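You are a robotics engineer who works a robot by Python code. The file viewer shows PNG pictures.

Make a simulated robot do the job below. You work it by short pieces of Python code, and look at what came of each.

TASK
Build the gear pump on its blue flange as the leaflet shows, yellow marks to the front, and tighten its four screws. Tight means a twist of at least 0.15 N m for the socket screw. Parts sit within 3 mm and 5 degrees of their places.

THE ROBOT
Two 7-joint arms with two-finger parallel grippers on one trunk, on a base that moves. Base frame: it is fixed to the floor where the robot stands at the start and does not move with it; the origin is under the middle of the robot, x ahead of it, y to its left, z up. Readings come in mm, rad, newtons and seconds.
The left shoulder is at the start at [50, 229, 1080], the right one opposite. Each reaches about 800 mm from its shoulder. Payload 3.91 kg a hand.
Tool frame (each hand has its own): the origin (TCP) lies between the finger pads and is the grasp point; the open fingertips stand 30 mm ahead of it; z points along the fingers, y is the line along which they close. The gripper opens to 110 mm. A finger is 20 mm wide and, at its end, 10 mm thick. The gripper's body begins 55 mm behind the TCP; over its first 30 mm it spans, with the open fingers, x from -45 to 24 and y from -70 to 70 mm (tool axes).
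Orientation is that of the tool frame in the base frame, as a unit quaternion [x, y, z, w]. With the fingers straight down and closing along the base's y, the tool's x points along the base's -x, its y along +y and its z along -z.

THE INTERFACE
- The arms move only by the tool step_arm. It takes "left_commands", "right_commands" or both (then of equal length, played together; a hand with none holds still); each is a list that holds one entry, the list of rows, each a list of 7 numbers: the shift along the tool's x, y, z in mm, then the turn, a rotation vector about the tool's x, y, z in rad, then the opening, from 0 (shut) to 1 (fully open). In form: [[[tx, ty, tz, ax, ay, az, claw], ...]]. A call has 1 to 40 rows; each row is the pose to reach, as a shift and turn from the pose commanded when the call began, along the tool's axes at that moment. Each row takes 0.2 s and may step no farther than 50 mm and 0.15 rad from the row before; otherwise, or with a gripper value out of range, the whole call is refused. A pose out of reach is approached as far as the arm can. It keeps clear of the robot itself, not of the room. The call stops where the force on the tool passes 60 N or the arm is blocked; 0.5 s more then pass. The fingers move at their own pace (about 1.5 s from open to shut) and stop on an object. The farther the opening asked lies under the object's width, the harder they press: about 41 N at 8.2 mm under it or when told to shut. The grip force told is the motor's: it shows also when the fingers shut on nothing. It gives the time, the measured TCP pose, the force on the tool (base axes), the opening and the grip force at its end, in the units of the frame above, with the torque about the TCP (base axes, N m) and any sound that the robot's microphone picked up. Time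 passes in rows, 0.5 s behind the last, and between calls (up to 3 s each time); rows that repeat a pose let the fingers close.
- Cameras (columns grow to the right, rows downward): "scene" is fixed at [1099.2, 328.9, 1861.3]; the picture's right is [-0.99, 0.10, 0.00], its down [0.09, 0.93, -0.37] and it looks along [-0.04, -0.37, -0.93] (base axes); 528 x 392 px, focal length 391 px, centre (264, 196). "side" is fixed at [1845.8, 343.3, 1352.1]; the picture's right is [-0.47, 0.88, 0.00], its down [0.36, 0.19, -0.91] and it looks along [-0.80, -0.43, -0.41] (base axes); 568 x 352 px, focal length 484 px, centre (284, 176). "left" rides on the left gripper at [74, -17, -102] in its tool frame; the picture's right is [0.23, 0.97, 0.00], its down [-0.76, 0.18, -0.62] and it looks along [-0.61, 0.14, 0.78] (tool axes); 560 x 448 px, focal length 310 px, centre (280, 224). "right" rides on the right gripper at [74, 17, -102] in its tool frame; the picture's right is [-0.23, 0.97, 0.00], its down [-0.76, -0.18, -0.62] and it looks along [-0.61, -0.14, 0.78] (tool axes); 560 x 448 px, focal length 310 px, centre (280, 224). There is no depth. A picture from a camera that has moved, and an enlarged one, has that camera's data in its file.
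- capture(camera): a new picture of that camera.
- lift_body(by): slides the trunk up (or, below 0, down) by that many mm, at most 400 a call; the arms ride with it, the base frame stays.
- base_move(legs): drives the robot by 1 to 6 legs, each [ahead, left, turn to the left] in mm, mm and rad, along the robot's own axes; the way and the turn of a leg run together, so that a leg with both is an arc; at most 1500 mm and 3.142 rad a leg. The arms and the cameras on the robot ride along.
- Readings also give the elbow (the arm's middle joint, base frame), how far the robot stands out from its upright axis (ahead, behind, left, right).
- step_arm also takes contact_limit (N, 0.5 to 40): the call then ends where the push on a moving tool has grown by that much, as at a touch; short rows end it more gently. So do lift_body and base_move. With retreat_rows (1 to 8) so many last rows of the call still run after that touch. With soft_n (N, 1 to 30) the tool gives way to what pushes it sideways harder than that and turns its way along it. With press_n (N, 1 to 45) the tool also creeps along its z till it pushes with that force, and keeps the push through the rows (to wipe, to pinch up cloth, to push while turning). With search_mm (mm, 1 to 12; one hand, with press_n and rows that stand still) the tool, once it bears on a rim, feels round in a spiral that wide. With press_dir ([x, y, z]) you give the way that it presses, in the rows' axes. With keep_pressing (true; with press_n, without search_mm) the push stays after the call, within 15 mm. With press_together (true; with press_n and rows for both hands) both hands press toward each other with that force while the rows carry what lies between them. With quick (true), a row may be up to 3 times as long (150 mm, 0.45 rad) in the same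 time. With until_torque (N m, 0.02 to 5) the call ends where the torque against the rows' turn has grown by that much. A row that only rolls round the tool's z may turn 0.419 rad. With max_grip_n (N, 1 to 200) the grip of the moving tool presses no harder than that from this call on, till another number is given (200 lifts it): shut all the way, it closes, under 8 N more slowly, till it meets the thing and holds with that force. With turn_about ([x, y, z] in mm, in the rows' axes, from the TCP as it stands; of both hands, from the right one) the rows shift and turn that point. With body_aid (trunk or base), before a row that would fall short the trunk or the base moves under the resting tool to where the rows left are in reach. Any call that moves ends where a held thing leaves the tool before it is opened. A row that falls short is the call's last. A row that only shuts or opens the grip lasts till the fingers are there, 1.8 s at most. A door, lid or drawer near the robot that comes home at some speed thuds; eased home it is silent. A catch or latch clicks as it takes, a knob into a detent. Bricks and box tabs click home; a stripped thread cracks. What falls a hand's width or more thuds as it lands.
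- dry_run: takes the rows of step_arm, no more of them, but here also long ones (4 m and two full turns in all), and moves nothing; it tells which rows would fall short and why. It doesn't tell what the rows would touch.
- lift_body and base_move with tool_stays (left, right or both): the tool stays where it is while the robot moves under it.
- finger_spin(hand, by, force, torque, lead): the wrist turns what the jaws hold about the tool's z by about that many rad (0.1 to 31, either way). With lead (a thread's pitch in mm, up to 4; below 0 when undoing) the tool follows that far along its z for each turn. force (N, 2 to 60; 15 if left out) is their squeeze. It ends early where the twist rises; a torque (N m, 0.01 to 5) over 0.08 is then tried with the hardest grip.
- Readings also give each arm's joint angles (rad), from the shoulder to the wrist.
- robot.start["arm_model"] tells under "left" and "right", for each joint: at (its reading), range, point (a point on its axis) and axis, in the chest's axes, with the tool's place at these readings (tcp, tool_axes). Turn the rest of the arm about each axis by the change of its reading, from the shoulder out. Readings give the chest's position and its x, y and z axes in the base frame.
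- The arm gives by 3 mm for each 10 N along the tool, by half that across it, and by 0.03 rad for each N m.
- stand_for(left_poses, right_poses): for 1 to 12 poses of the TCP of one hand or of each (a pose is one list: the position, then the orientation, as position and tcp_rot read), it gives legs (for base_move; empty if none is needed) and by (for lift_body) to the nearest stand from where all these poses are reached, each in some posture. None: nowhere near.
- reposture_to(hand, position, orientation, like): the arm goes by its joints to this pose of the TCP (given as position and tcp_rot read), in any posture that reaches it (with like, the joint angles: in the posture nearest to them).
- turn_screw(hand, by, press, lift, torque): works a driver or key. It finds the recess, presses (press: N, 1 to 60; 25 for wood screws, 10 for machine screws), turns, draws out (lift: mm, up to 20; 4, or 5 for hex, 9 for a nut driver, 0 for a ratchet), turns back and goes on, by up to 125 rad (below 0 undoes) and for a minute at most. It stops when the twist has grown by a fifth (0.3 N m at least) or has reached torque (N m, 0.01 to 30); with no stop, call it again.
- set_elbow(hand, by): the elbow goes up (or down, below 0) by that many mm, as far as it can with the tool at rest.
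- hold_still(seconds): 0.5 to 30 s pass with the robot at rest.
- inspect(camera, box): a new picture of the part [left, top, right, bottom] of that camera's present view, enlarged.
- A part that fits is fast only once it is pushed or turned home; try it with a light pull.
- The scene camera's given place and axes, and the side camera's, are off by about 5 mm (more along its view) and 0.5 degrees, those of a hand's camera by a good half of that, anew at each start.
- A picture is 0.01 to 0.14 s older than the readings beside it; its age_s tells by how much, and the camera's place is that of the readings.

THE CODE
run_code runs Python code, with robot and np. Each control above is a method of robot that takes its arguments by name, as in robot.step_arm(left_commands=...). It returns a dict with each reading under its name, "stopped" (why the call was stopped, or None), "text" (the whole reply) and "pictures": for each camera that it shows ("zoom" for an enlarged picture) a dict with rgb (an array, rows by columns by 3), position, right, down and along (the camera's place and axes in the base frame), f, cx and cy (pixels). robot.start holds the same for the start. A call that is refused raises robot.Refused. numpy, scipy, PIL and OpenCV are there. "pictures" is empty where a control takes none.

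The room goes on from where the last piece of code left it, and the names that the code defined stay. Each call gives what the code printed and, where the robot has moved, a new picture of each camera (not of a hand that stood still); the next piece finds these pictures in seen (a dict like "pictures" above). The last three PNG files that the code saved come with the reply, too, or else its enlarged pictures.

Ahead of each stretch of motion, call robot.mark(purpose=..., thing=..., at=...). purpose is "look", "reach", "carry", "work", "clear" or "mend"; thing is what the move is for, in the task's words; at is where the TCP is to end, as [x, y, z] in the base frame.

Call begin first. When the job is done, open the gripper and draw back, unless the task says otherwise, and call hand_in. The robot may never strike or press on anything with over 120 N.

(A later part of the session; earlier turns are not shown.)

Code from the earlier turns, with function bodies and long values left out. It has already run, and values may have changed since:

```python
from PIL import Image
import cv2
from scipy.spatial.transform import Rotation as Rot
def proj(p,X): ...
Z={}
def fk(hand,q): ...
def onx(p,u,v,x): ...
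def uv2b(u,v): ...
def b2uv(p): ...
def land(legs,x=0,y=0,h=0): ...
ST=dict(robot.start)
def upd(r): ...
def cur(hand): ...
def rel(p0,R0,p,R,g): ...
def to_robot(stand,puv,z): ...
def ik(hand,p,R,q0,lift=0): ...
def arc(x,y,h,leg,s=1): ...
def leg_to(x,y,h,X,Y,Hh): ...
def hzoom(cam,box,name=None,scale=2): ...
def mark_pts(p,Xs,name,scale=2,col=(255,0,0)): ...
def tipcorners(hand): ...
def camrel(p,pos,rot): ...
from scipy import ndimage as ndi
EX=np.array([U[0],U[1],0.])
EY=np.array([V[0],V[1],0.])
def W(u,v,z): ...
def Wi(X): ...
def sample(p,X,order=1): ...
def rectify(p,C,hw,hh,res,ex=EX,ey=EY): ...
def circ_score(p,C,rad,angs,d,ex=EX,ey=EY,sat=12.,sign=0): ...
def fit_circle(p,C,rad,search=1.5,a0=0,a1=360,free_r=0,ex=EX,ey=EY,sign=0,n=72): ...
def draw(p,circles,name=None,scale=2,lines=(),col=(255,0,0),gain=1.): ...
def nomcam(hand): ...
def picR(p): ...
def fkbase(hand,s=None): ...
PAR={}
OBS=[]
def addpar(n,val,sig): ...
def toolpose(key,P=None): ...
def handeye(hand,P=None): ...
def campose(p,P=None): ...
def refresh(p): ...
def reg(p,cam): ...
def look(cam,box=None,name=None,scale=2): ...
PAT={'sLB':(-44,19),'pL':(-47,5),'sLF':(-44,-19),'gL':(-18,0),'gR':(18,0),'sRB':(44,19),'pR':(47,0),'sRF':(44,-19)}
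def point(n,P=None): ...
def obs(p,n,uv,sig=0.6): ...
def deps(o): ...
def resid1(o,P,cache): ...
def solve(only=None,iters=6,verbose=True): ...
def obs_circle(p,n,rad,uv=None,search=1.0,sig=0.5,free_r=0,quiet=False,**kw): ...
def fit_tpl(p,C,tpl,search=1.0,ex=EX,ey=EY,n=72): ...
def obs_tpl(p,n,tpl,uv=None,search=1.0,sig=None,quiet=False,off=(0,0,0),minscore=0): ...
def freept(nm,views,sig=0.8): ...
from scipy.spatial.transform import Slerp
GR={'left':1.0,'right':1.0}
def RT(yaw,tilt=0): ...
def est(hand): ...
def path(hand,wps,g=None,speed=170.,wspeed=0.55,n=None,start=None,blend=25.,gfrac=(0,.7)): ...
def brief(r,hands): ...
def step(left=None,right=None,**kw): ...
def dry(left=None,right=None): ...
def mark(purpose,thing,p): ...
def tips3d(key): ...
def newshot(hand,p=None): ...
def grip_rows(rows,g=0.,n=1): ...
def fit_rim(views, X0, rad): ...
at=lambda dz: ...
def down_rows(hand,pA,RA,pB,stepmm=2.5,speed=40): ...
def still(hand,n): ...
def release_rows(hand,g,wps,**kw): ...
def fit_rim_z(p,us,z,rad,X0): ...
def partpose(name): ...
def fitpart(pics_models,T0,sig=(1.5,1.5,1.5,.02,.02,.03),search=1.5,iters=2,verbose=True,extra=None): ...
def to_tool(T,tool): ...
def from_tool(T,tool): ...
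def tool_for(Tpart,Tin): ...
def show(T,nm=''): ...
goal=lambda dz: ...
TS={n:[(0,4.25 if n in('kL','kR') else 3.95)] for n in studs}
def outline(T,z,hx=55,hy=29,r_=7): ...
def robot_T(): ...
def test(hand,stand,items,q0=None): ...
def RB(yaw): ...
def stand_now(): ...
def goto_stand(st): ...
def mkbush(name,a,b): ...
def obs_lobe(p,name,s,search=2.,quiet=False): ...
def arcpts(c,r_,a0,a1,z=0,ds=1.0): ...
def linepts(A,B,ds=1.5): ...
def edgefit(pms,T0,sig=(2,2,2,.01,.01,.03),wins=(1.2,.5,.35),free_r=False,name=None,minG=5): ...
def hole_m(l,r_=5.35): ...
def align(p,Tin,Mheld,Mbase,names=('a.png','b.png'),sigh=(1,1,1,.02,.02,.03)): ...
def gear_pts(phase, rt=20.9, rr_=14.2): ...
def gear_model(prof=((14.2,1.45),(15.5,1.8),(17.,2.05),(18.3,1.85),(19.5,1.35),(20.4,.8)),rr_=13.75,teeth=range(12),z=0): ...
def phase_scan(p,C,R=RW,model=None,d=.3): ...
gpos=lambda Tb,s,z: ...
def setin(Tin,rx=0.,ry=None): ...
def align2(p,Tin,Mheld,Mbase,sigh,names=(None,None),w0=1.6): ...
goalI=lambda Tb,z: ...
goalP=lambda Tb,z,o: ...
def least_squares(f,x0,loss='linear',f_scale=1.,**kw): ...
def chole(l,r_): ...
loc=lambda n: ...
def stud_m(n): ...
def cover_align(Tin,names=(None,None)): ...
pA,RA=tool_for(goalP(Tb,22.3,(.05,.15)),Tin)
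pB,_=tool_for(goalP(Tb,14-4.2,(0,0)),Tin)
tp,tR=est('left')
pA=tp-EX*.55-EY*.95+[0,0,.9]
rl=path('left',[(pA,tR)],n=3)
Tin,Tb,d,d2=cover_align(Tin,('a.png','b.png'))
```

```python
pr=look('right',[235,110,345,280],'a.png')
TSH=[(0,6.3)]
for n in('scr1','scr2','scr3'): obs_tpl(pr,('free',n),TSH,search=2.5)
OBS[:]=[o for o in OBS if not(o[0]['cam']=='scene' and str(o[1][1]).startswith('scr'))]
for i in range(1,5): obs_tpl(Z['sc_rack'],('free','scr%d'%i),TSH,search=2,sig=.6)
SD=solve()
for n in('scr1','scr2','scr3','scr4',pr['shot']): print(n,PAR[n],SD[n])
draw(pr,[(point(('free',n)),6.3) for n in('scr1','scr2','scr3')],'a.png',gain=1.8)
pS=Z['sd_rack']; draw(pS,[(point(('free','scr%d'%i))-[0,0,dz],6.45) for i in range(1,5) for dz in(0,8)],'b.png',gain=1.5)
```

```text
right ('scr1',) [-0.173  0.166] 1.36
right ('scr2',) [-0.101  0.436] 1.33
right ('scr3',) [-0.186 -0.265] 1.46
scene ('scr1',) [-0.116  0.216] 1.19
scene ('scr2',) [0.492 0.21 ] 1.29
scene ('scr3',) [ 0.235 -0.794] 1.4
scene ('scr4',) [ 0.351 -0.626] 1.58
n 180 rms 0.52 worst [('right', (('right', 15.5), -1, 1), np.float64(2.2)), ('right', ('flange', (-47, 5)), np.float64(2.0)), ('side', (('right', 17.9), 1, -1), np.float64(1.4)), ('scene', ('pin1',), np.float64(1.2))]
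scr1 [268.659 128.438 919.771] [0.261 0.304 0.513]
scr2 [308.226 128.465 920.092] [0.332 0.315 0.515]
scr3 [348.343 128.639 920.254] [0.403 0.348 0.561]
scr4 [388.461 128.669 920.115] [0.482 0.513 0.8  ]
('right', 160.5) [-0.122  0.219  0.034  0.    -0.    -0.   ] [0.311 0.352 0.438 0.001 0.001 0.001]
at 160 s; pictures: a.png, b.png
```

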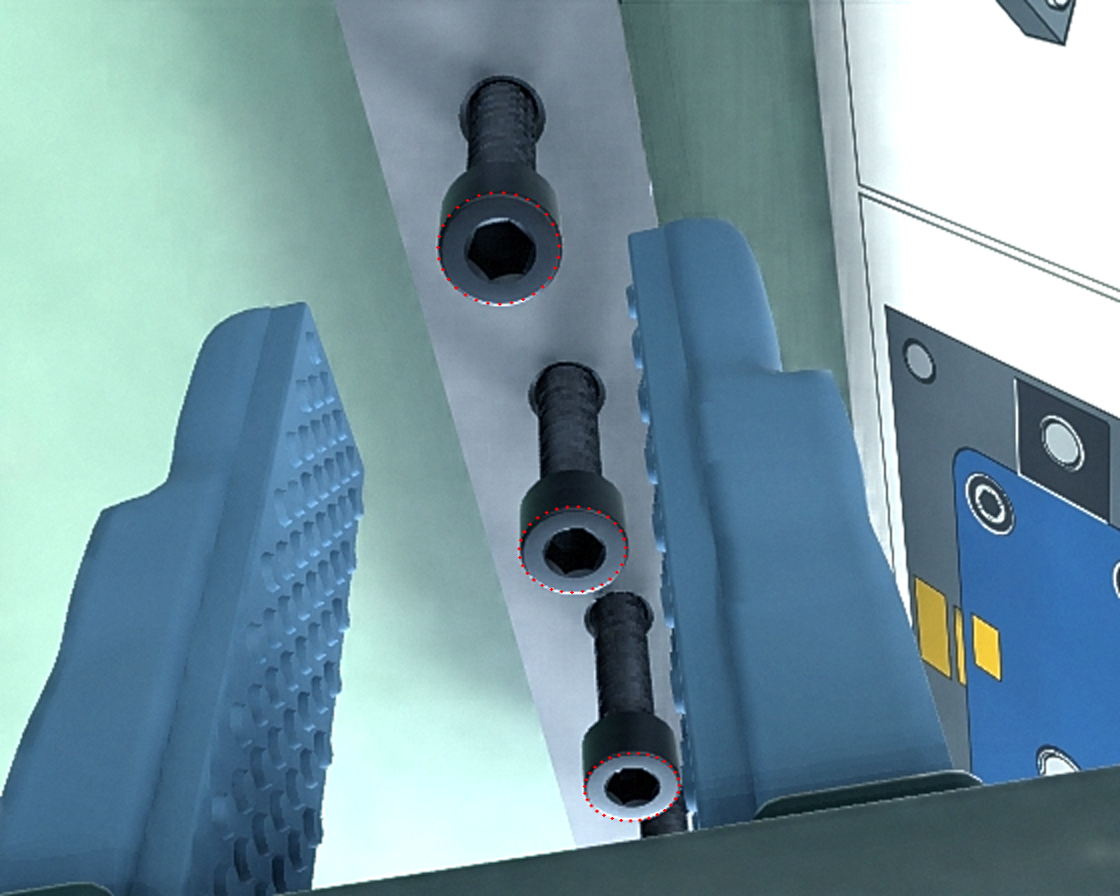

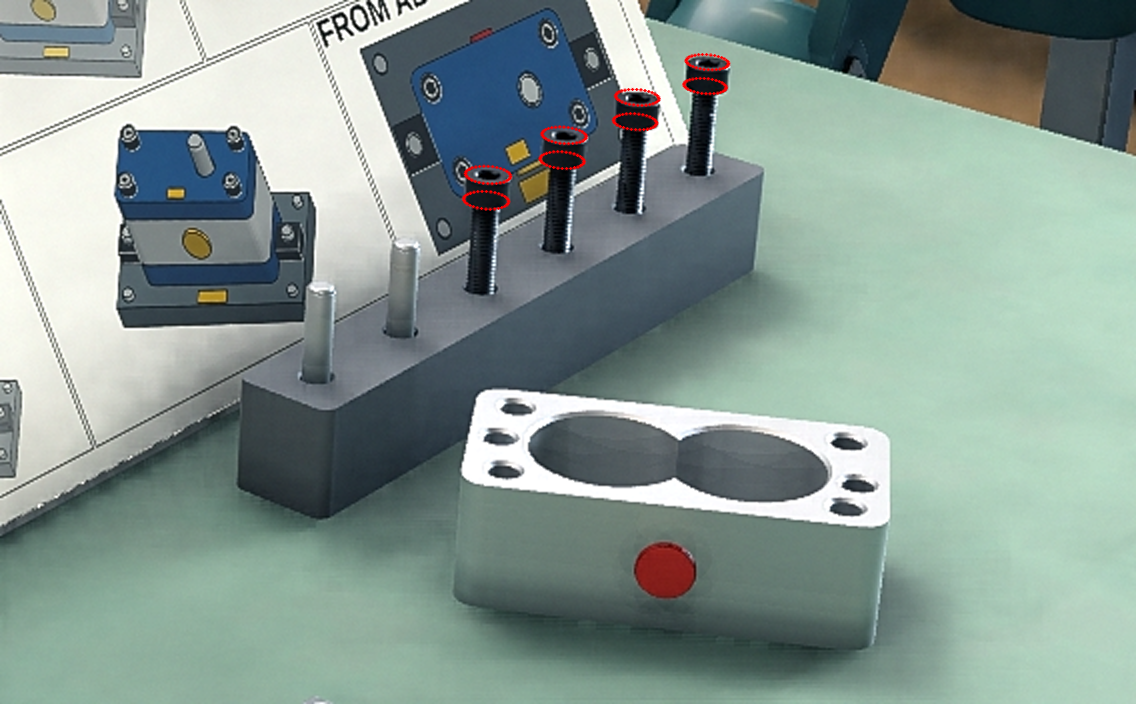

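```python
tp,tR=est('left'); park=W(-470,-290,965)
rl=release_rows('left',76/110,[(tp+[0,0,55],tR),(W(-250,-110,1000),RT(-95)),(park,RT(-100))],speed=170,blend=30)
u,v,z=PAR['scr1']; tr=W(u,v,920.1+23.4)
rr=path('right',[(tr,RT(-90))],g=26/110,speed=35)
if dry(rl,rr):
    mark('clear','cover',park); r=step(rl,rr)
    pr=look('right',[225,120,335,240],'a.png'); pd=look('side',[280,205,390,300],'b.png'); ps=look('scene',[195,210,265,272],'c.png')
    tool=est('right'); C,s=fit_tpl(pr,point(('free','scr1')),[(0,6.35)],2.5); print(s,tool[1].inv().apply(C-tool[0]))
```

```text
dry: every row is in reach
t 165.5 stopped: None
left uvz [-472.2  -290.57  960.19] yaw -100.05 lean [0.36 0.07] w 75.9 grip 0.1 F [-0.4 -0.7  0.4] T [0.02, 0.02, 0.01] q [1.674, 1.939, -1.45, 2.073, -1.491, 1.777, 1.326]
right uvz [266.01 129.66 943.61] yaw -90.23 lean [0.11 0.01] w 26.0 grip 0.1 F [ 0.6 -0.   0.2] T [-0.02, -0.01, 0.01] q [1.646, 0.92, -1.555, 1.538, -1.529, 1.649, -0.737]
  >> left joints allow a turn about the tool's z of: [4.189, -1.571]
  >> right joints allow a turn about the tool's z of: [3.665, -2.269]
1.4895683526992798 [-2.119 -1.41  24.031]
at 166 s; pictures: scene, right, left, side, a.png, b.png, c.png
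```

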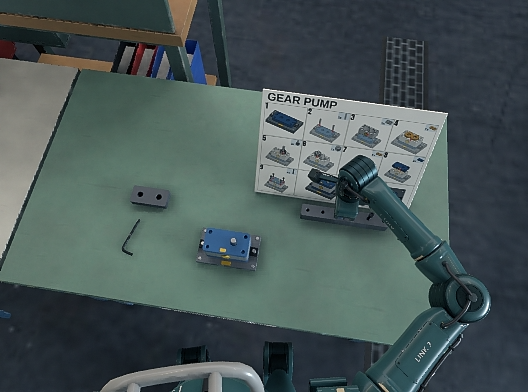

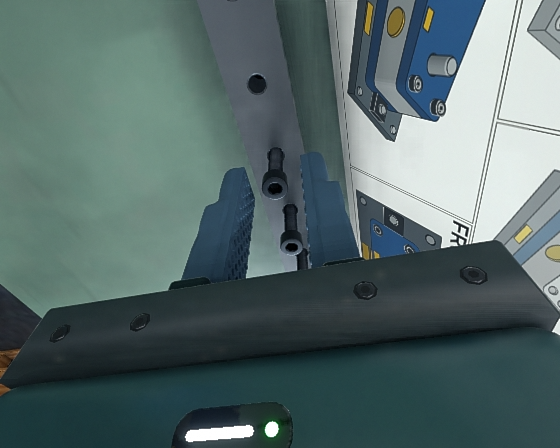

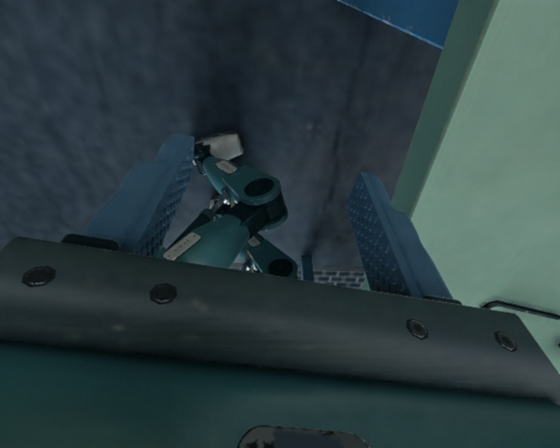

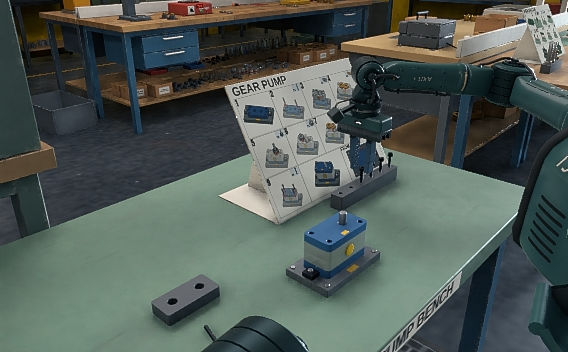

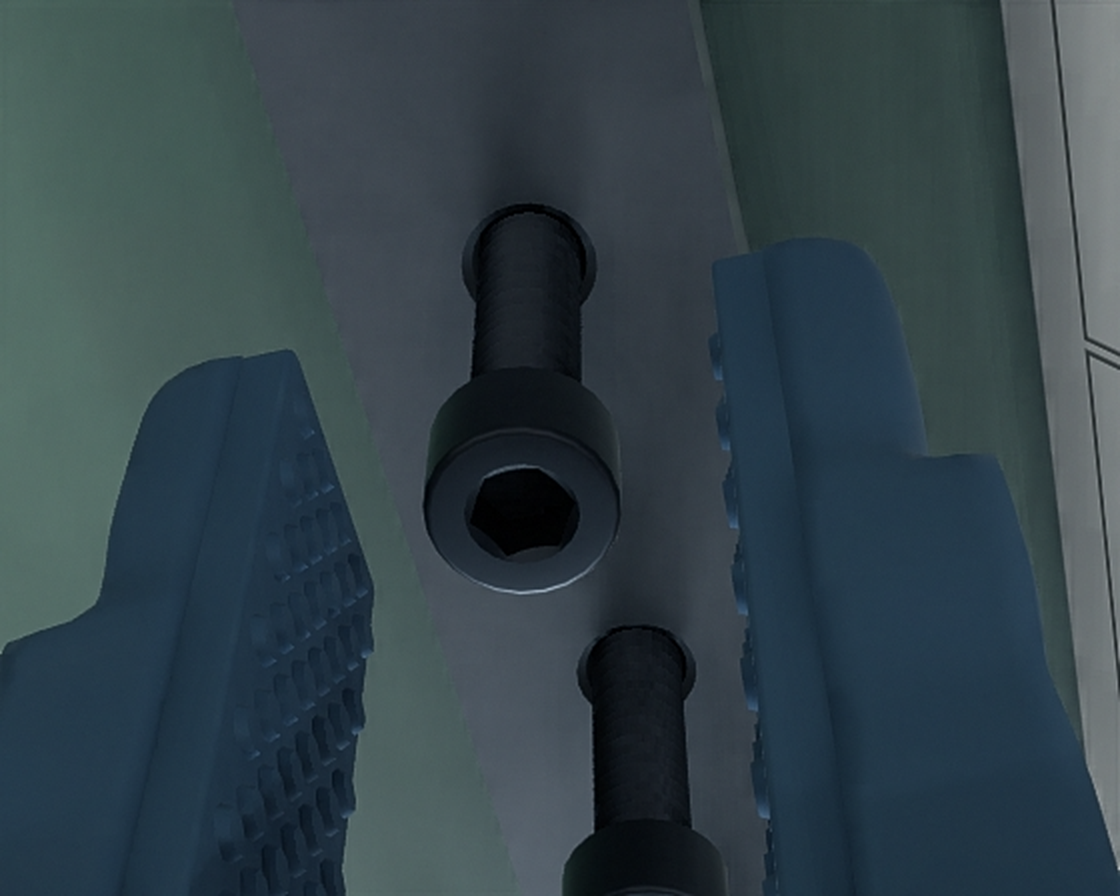

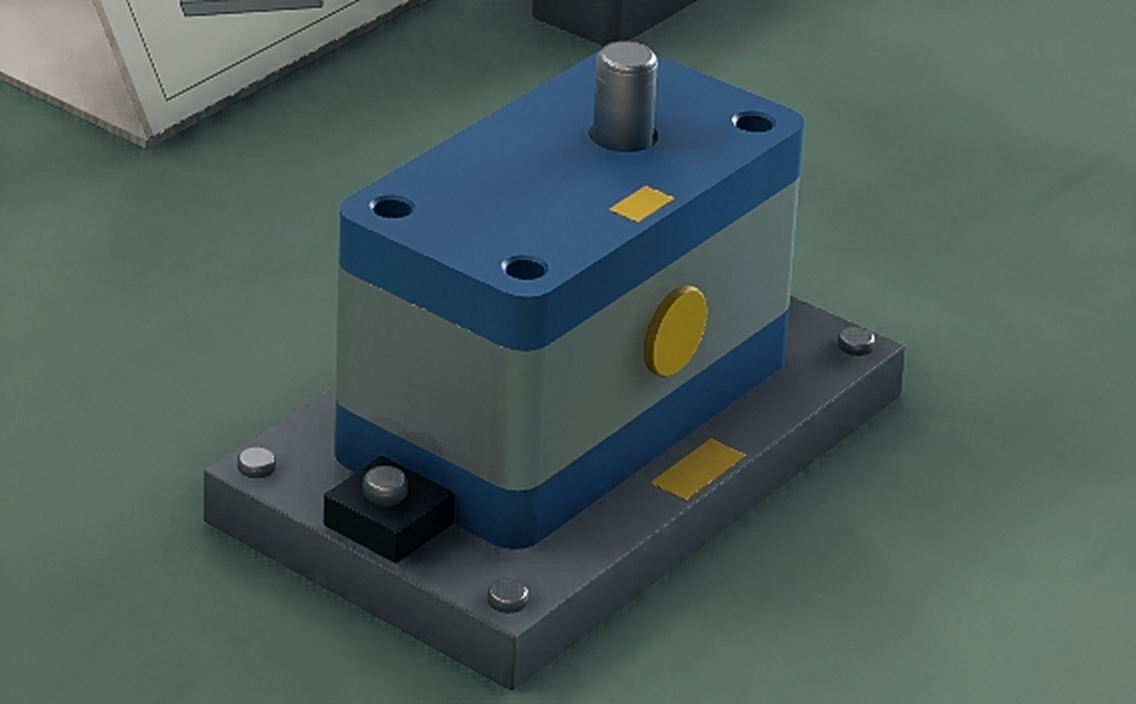

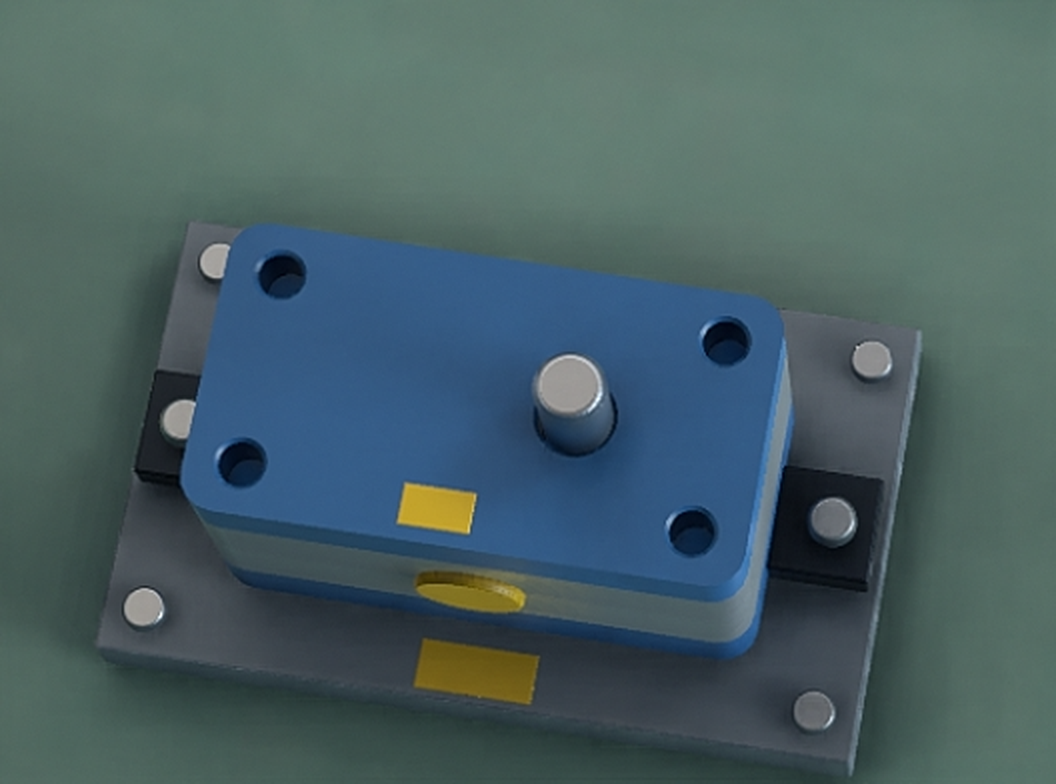

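```python
addpar('lid',[-1.2,-1.75,931.6,0],[2,2,2,.02]); TL=[(0,5.1),(-.8,4.3)]
for n in('sLB','sLF','sRB','sRF'):
    obs_tpl(ps,('part','lid',PAT[n]),TL,search=1,quiet=1)
    if n!='sRB': obs_tpl(pd,('part','lid',PAT[n]),TL[:1],search=1,quiet=1)
solve(); print(PAR['lid'],PAR['flange'])
def head_in_tool(name,box=[225,120,335,240],save_as=None):
    p=look('right',box,save_as); n=('free',name)
    obs_tpl(p,n,[(0,6.35)],search=3,quiet=1)
    nx='scr%d'%(int(name[3])+1)
    solve(only=[p['shot']],verbose=False); tool=est('right'); return tool[1].inv().apply(point(n)-tool[0])
h=head_in_tool('scr1'); print(h); d=h-[0,0,23.3]; g=GR['right']
mark('reach','first screw',W(*PAR['scr1'])+[0,0,23.3]); r=step(right=[[*map(float,d*s),0,0,0,g] for s in(.5,.9,.9)])
h=head_in_tool('scr1'); print(h)
if np.abs(h-[0,0,23.3]).max()<.8:
    r=step(right=[[0,0,0,0,0,0,0.]]); pr=look('right',[225,120,335,240],'a.png')
```

```text
n 187 rms 0.51 worst [('right', (('right', 15.5), -1, 1), np.float64(2.2)), ('right', ('flange', (-47, 5)), np.float64(2.0)), ('side', (('right', 17.9), 1, -1), np.float64(1.4)), ('scene', ('pin1',), np.float64(1.2))]
[ -1.339  -1.801 931.504   0.001] [ -1.369  -1.708 880.955   0.001]
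[-2.046 -1.467 24.29 ]
t 166.2 stopped: None
right uvz [268.26 128.27 942.47] yaw -90.29 lean [ 0.13 -0.01] w 26.0 grip 0.0 F [0.1 0.4 0.4] T [-0.01, 0.03, 0.01] q [1.646, 0.929, -1.557, 1.545, -1.529, 1.648, -0.737]
  >> right joints allow a turn about the tool's z of: [3.665, -2.269]
[ 0.112 -0.064 23.119]
t 167.0 stopped: None
right uvz [268.17 128.13 942.46] yaw -90.27 lean [ 0.13 -0.  ] w 11.9 grip 41.0 F [ 0.8  0.4 -1.1] T [-0.01, 0.04, -0.01] q [1.646, 0.929, -1.557, 1.546, -1.529, 1.648, -0.737]
  >> left_mean force: [-0.13, 0.01, -0.03]
  >> right_mean force: [0.17, -0.23, 0.16]
  >> right joints allow a turn about the tool's z of: [3.665, -2.269]
at 167 s; pictures: scene, right, side, a.png
```

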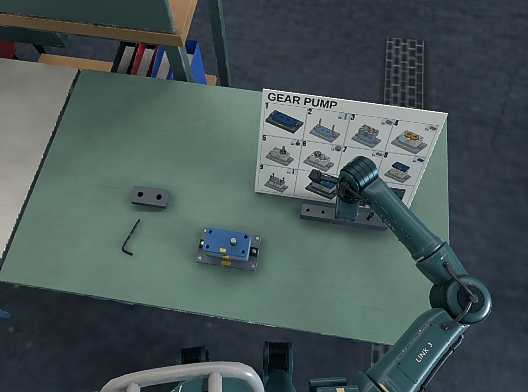

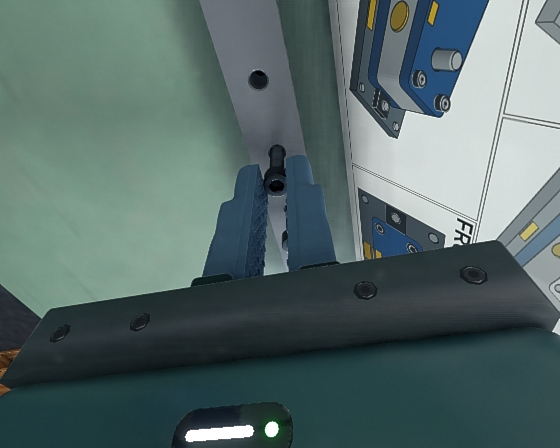

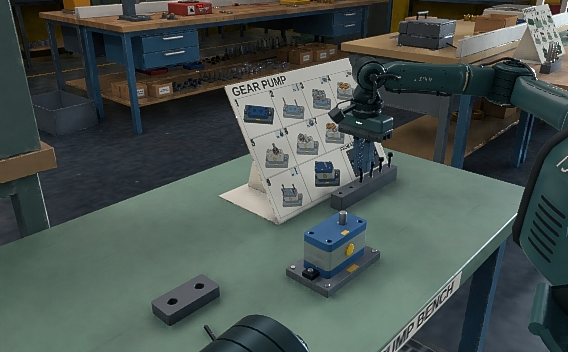

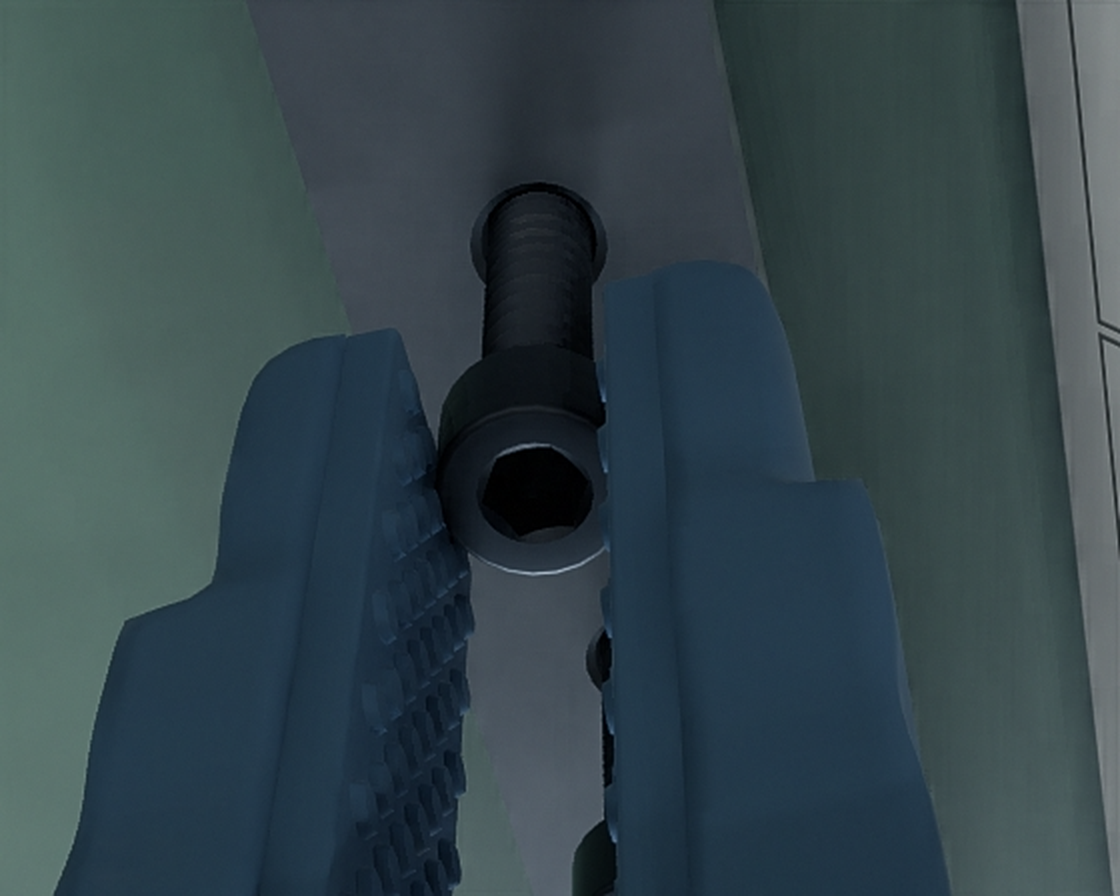

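```python
def carry_screw(hn,thing,L=92.,above=7.):
    tp,tR=est('right'); hole=point(('part','lid',PAT[hn])); tgt=hole+[0,0,L+above]; top=max(tgt[2]+14,1052 if hn=='sLF' else 0)
    mid=tp+(tgt-tp)*.45; mid[2]=top
    rr=path('right',[(tp+[0,0,62],RT(-90)),(mid,RT(-90)),(np.array([*tgt[:2],top]),RT(-90)),(tgt,RT(-90))],speed=135,blend=18)
    if dry(right=rr):
        mark('carry',thing,tgt); return step(right=rr)
r=carry_screw('sLB','first screw')
pr=look('right',[205,90,355,210],'a.png'); pd=look('side',[270,175,380,260],'b.png')
```

```text
dry: every row is in reach
t 170.9 stopped: None
right uvz [ -44.82   16.84 1029.08] yaw -89.93 lean [0.12 0.06] w 11.9 grip 40.9 F [0.6 0.1 0.1] T [-0.05, 0.0, 0.02] q [1.82, 0.14, -1.501, 1.361, -1.349, 1.724, -0.115]
  >> right joints allow a turn about the tool's z of: [3.665, -2.793]
at 171 s; pictures: scene, right, side, a.png, b.png
```

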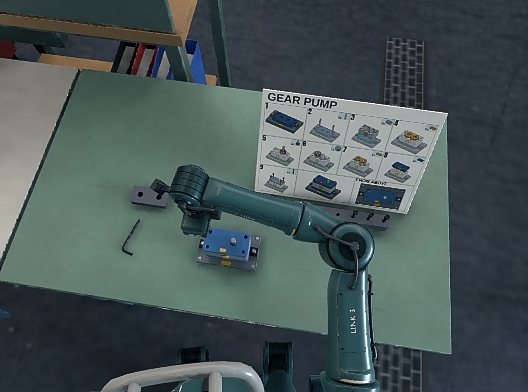

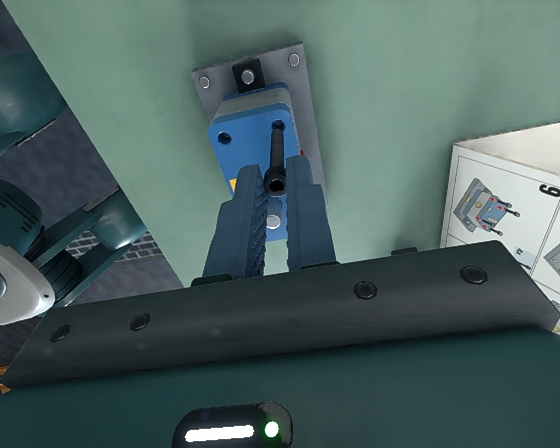

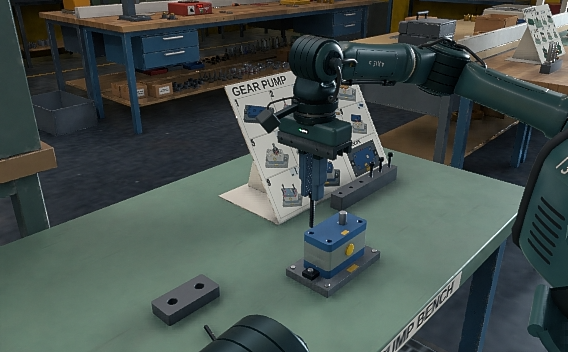

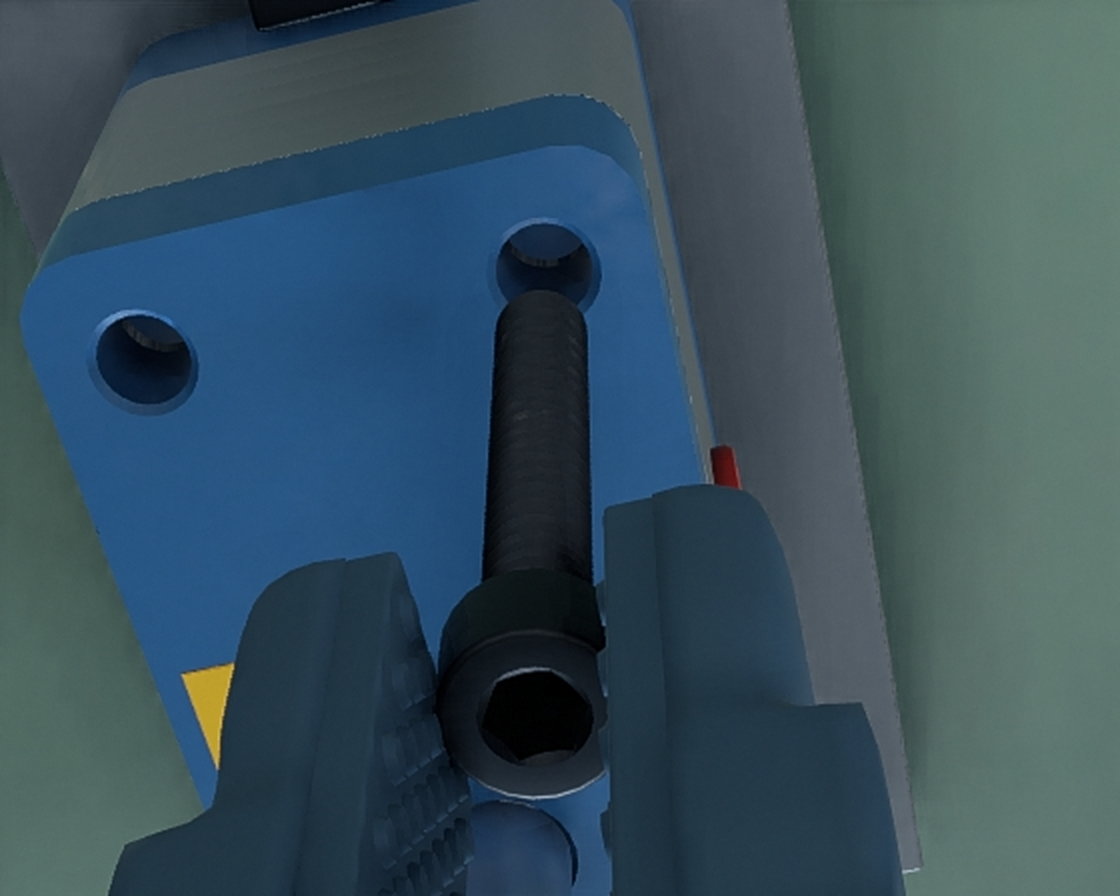

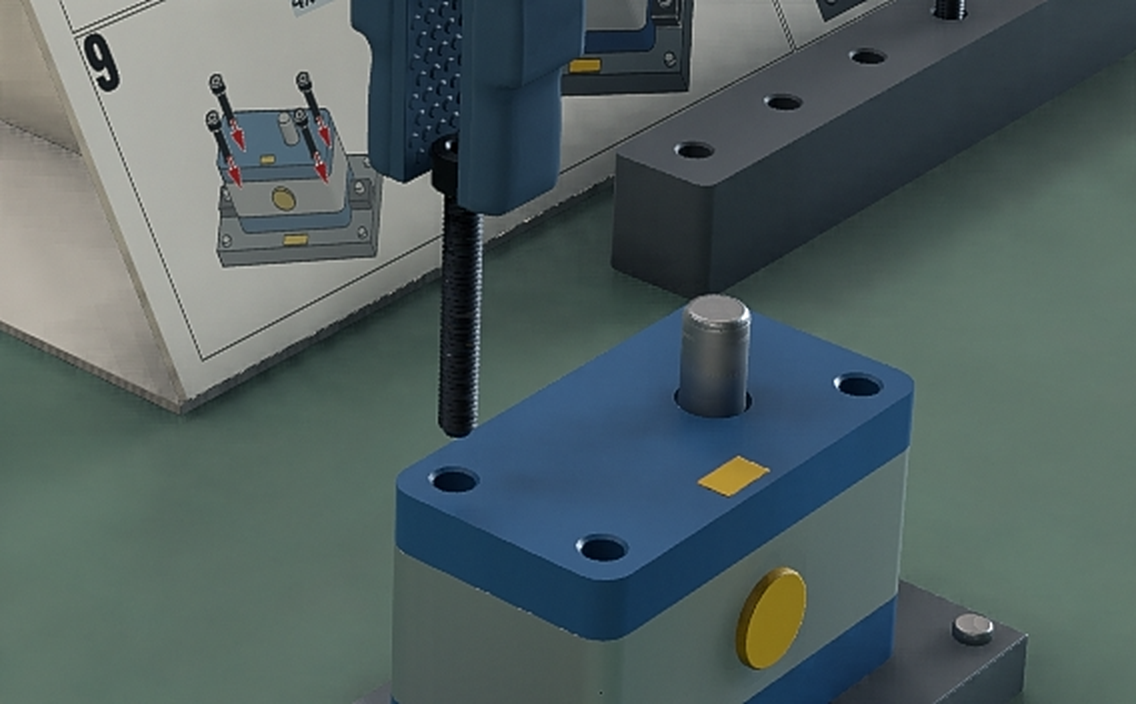

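```python
def fit_screw(pics,top0,L0,rad=3.95,names=(None,None),sigL=3.,zs=(3,40)):
    # x: tip u,v,z ; lean u,v ; radius
    x0=np.array([*(top0-[0,0,L0]),0,0,rad]); x=x0.copy(); sg=np.array([3,3,sigL,.03,.03,.2])
    def geom(x,p):
        tip=x[:3]; ax=np.array([x[3],x[4],1.]); ax/=np.linalg.norm(ax); c=p['position']-tip; c-=ax*(c@ax); c/=np.linalg.norm(c); s=np.cross(ax,c)
        P=[];N=[];Tn=[]
        for sgn in(1,-1):
            for z in np.arange(*zs,1.): P.append(tip+ax*z+sgn*s*x[5]);N.append(sgn*s);Tn.append(ax)
        for a in np.radians(np.arange(-55,56,5)):
            n=c*np.cos(a)+s*np.sin(a); P.append(tip+n*(x[5]-.35));N.append(n);Tn.append(np.cross(ax,n))
        return np.array(P),np.array(N),np.array(Tn)
    for w in(3.,1.2,.6):
        ob=[]
        for p in pics:
            P,N,Tn=geom(x,p); u0=proj(p,P); tg=proj(p,P+.1*Tn)-u0; tg/=np.linalg.norm(tg,axis=1)[:,None]; nn=np.c_[tg[:,1],-tg[:,0]]
            nn*=np.sign(((proj(p,P+.1*N)-u0)*nn).sum(1))[:,None]; mm=np.linalg.norm(P[0]-p['position'])/p['f']
            s=np.linspace(-w,w,61)/mm; im=np.log(np.array(p['rgb']).astype(float).sum(-1)+20)
            S=lambda o:ndi.map_coordinates(im,[u0[:,1,None]+(s+o)*nn[:,1,None]-.5,u0[:,0,None]+(s+o)*nn[:,0,None]-.5],order=1,mode='nearest')
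            g=S(.8)-S(-.8); j=g.argmax(1); ok=(g.max(1)>.08)&(j>0)&(j<60); ob.append((p,ok,u0+s[j][:,None]*nn,nn,mm))
        f=lambda x:np.concatenate([((proj(p,geom(x,p)[0])-u)*nn).sum(1)[ok]*mm/.15 for p,ok,u,nn,mm in ob]+[(x-x0)/sg])
        s=least_squares(f,x,loss='cauchy' if w<2 else 'soft_l1',f_scale=1.5); x=s.x
    for p,nm in zip(pics,names):
        if nm:
            im=draw(p,[],gain=1.5)
            for u in proj(p,geom(x,p)[0])*2-.5: cv2.circle(im,(int(u[0]*16),int(u[1]*16)),16,(255,0,0),-1,cv2.LINE_AA,4)
            Image.fromarray(im).save(nm)
    lean=np.array([x[3],x[4],0]); print('screw tip',Wi(x[:3]),'up leans deg',np.degrees([lean@EX,lean@EY]),'r',x[5].round(2),'n',[int(o[1].sum()) for o in ob],'med',np.median(np.abs(s.fun))*.15)
    return x[:3],np.array([x[3],x[4],1.])/np.linalg.norm([x[3],x[4],1.])
def locate_hand(pr,holes,studs_=()):
    for n in holes: obs_tpl(pr,('part','lid',PAT[n]),TL,search=2,quiet=1)
    if studs_:
        p=look('right',[170,0,330,128])
        for n in studs_: obs_tpl(p,('free',n),TS[n],search=2,quiet=1)
    solve(only=[pr['shot']])
locate_hand(pr,['sLF'],['kL','kLB','kLF'])
tp,tR=est('right'); top=tp+tR.apply([.1,0,23.1])
tip,ax=fit_screw([pr,pd],top,64,names=('a.png','b.png')); hole=point(('part','lid',PAT['sLB']))
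print('hole',Wi(hole),'tip in tool',tR.inv().apply(tip-tp),'length',top[2]-tip[2])
```

```text
n 4 rms 1.13 worst [('right', ('kLF',), np.float64(2.1)), ('right', ('kLB',), np.float64(0.7)), ('right', ('lid', (-44, -19)), np.float64(0.4)), ('right', ('kL',), np.float64(0.3))]
screw tip [-45.307  16.878 943.541] up leans deg [ 0.294 -0.004] r 3.88 n [85, 74] med 0.0583313041610741
hole [-45.359  17.153 931.504] tip in tool [ 0.049  0.009 86.041] length 62.94040944490462
at 171 s; pictures: a.png, b.png
```

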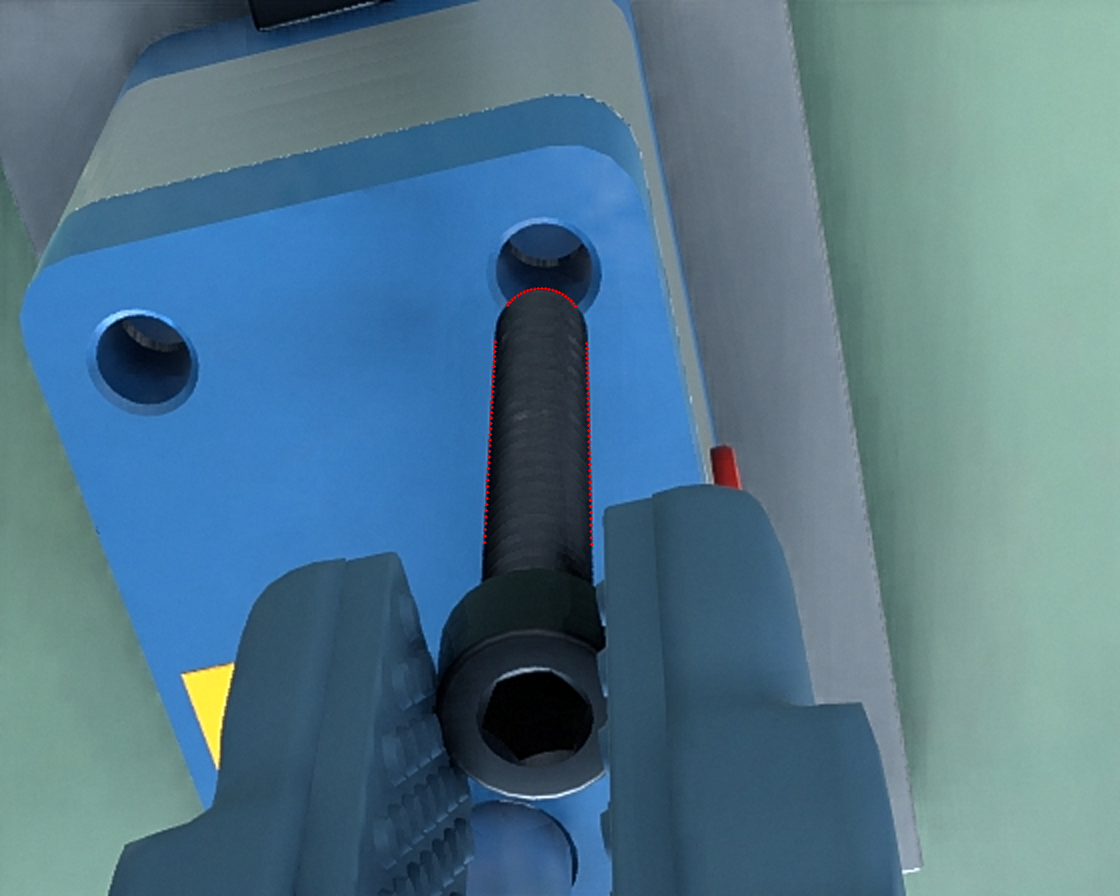

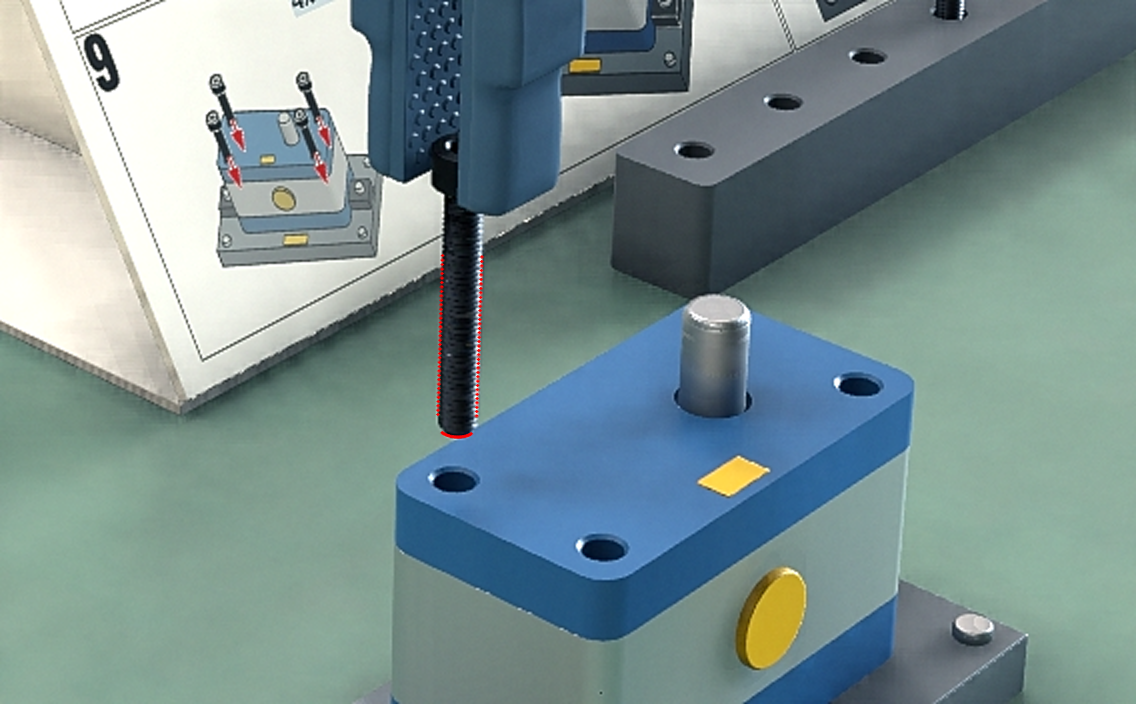

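```python
import inspect as _i
p,R=est('right'); print(Wi(p), GR)
print({k:v for k,v in ST.items() if k not in ('pictures','text')} if isinstance(ST,dict) else ST)
```

```text
[ -45.412   16.835 1029.581] {'left': 0.6909090909090909, 'right': 0.0}
{'stopped': None, 't': 170.9, 'left_position': [1694.4, 239.7, 960.1], 'left_tcp_rot': [0.977, -0.211, -0.002, 0.0], 'left_wrist_force': [0.1, 1.2, -0.2], 'left_ft_torque': [-0.01, 0.02, -0.01], 'left_gripper_width': 75.9, 'left_finger_force': 0.0, 'left_joint angles': [1.676, 1.936, -1.442, 2.072, -1.489, 1.785, 1.33], 'left_elbow': [1729.5, 532.1, 1082.9], 'right_position': [1204.3, 49.4, 1029.1], 'right_tcp_rot': [0.992, -0.125, -0.001, 0.001], 'right_wrist_force': [-0.6, 0.1, 0.1], 'right_ft_torque': [-0.05, 0.0, 0.02], 'right_gripper_width': 11.9, 'right_finger_force': 40.9, 'right_joint angles': [1.82, 0.14, -1.501, 1.361, -1.349, 1.724, -0.115], 'right_elbow': [934.5, 174.8, 1170.4], 'trunk travel left (down, up)': [-313.0, 190.0], 'robot x, y, heading': [1202.4, 512.1, -1.615], 'stands out': [522.0, 295.0, 602.0, 311.0], 'chest position': [1202.9, 512.6, 1091.9], 'chest axes': [[-0.0438, -0.999, -0.0001], [0.999, -0.0438, -0.0001], [0.0001, -0.0001, 1.0]], 'arm_model': {'left': {'at': [1.89979, 0.61732, -1.36589, 1.8134, -1.20009, 1.87675, -1.85825], 'range': [[-1.15192, 2.96706], [-0.40143, 2.56563], [-2.56563, 2.56563], [0.03491, 2.51327], [-2.86234, 2.86234], [-2.00713, 2.00713], [-3.00197, 3.00197]], 'point': [[50.0, 164.6, 0.0], [50.0, 229.0, 0.0], [121.8, 282.8, 24.5], [298.6, 392.5, 89.2], [341.9, 312.1, 125.0], [397.3, 125.7, 186.5], [397.3, 125.7, 131.5]], 'axis': [[0.0, -1.0, 0.0], [-0.323, 0.0, 0.9464], [-0.7717, -0.5789, -0.2634], [0.4278, -0.1659, -0.8885], [-0.2715, 0.9141, -0.3013], [0.9586, 0.2848, 0.0005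], [-0.0005, 0.0, 1.0]], 'slides': [False, False, False, False, False, False, False], 'tcp': [397.4, 125.7, -3.5], 'tool_axes': [[-1.0, -0.0014, -0.0005], [-0.0014, 1.0, 0.0], [0.0005, 0.0, -1.0]]}, 'right': {'at': [1.76069, 0.72658, -1.16745, 1.90991, -1.23342, 2.00992, -1.85267], 'range': [[-1.15192, 2.96706], [-0.40143, 2.56563], [-2.56563, 2.56563], [0.03491, 2.51327], [-2.86234, 2.86234], [-2.00713, 2.00713], [-3.00197, 3.00197]], 'point': [[50.0, -164.6, 0.0], [50.0, -229.0, 0.0], [118.3, -290.8, 13.1], [288.1, -421.2, 53.8], [329.6, -345.7, 100.6], [381.0, -168.3, 187.3], [381.0, -168.3, 132.3]], 'axis': [[0.0, -1.0, 0.0], [0.1888, 0.0, -0.982], [0.734, -0.6643, 0.1411], [-0.4296, -0.2933, 0.854], [0.2518, 0.8693, 0.4253], [-0.9605, 0.2783, -0.0001], [0.0001, 0.0, -1.0]], 'slides': [False, False, False, False, False, False, False], 'tcp': [381.0, -168.3, -2.7], 'tool_axes': [[-1.0, 0.0001, -0.0001], [0.0001, 1.0, 0.0], [0.0001, 0.0, -1.0]]}}, 'cut short': 'leg 1', "left joints allow a turn about the tool's z of": [4.189, -1.571], "right joints allow a turn about the tool's z of": [3.665, -2.793], 'left_mean force': [-0.13, 0.01, -0.03], 'right_mean force': [0.17, -0.23, 0.16], 'stopped in row 13 (right hand)': "the force on the tool changed by as much as was asked; the commanded pose now lies on the row's line, as far along as the tool got", 'stopped in row 11 (right hand)': "the force on the tool changed by as much as was asked; the commanded pose now lies on the row's line, as far along as the tool got", 'stopped in row 6 (left hand)': "the force on the tool changed by as much as was asked; the commanded pose now lies on the row's line, as far along as the tool got"}
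at 171 s; pictures: none, as the robot has not moved
```

```python
pr=look('right',[205,90,355,210],'a.png'); pd=look('side',[270,175,380,260],'b.png')
```

```text
at 171 s; pictures: a.png, b.png
```

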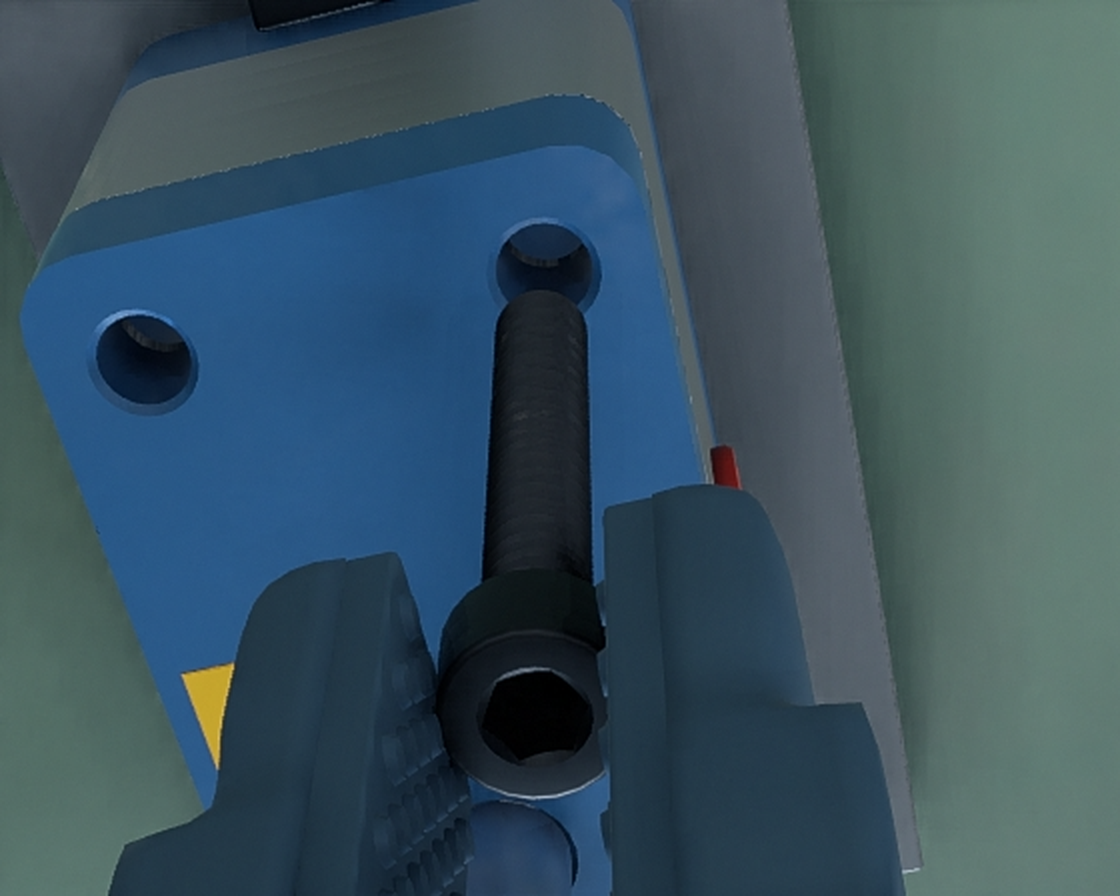

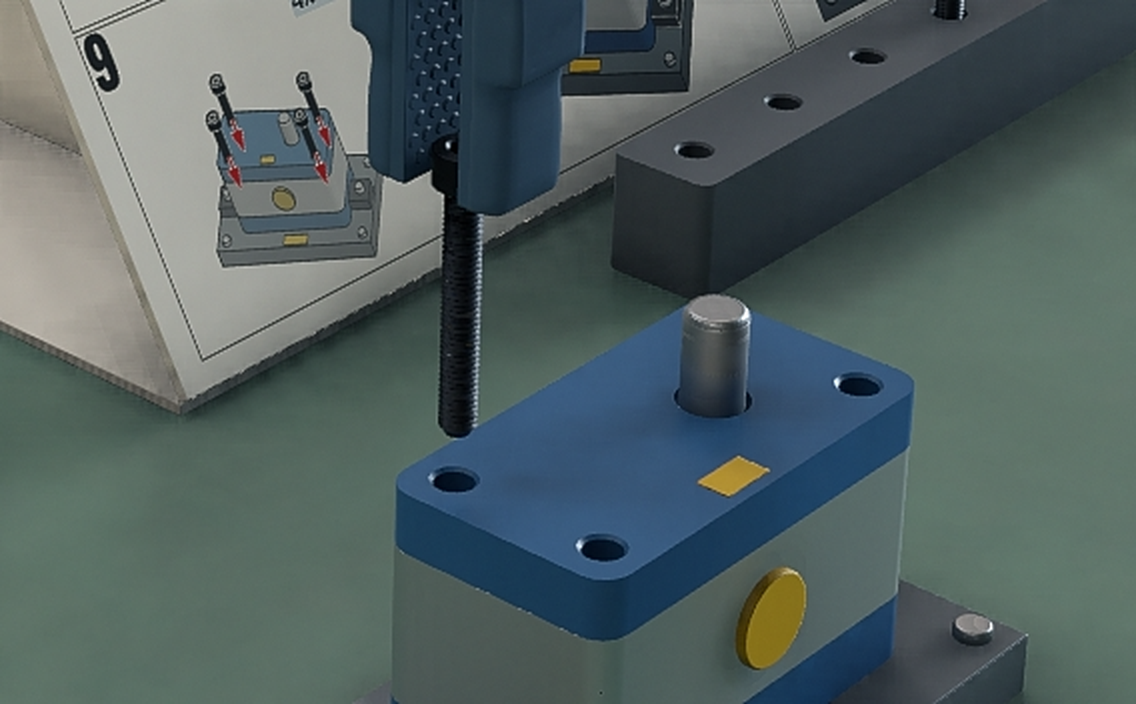

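```python
p0,R0=est('right'); hole=point(('part','lid',PAT['sLB']))
tip=W(-45.31,16.88,943.5)
corr=(hole-tip)*[1,1,0]*.9
def feed_rows(p0,R0,corr,gap,Rt=None):
    Rt=R0 if Rt is None else Rt
    # gap: tip above the cover
    ds=list(np.linspace(0,gap+3,max(2,int(np.ceil((gap+3)/3.)))+1)[1:]); 
    ds+=list(np.linspace(gap+3,gap+47,10)[1:]); ds+=list(np.arange(gap+49,gap+55.1,1.5))
    sl=Slerp([0,1],Rot.concatenate([R0,Rt]))
    return [rel(p0,R0,p0+corr*min(1,(i+1)/2)-[0,0,d],sl(min(1,(i+1)/2)),GR['right']) for i,d in enumerate(ds)]
rr=feed_rows(p0,R0,corr,12.)
print(len(rr),np.round(rr[-1],2))
if dry(right=rr):
    mark('carry','screw 1',p0+corr-[0,0,62.5]); r=step(right=rr,contact_limit=6)
pr=look('right',[205,90,355,210],'a.png'); pd=look('side',[280,205,390,300],'b.png')
```

```text
19 [ 0.16  0.22 67.    0.    0.    0.    0.  ]
dry: every row is in reach
t 175.3 stopped: stopped in row 19 (right hand): the force on the tool changed by as much as was asked; the commanded pose now lies on the row's line, as far along as the tool got
right uvz [-45.13  17.58 967.61] yaw -89.91 lean [0.12 0.11] w 11.9 grip 41.4 F [-0.1 -0.3  0.4] T [-0.02, -0.02, 0.02] q [1.723, 0.159, -1.564, 1.426, -1.428, 1.625, -0.091]
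  >> right joints allow a turn about the tool's z of: [3.142, -2.793]
  >> stopped in row 19 (right hand): the force on the tool changed by as much as was asked; the commanded pose now lies on the row's line, as far along as the tool got
at 175 s; pictures: scene, right, side, a.png, b.png
```

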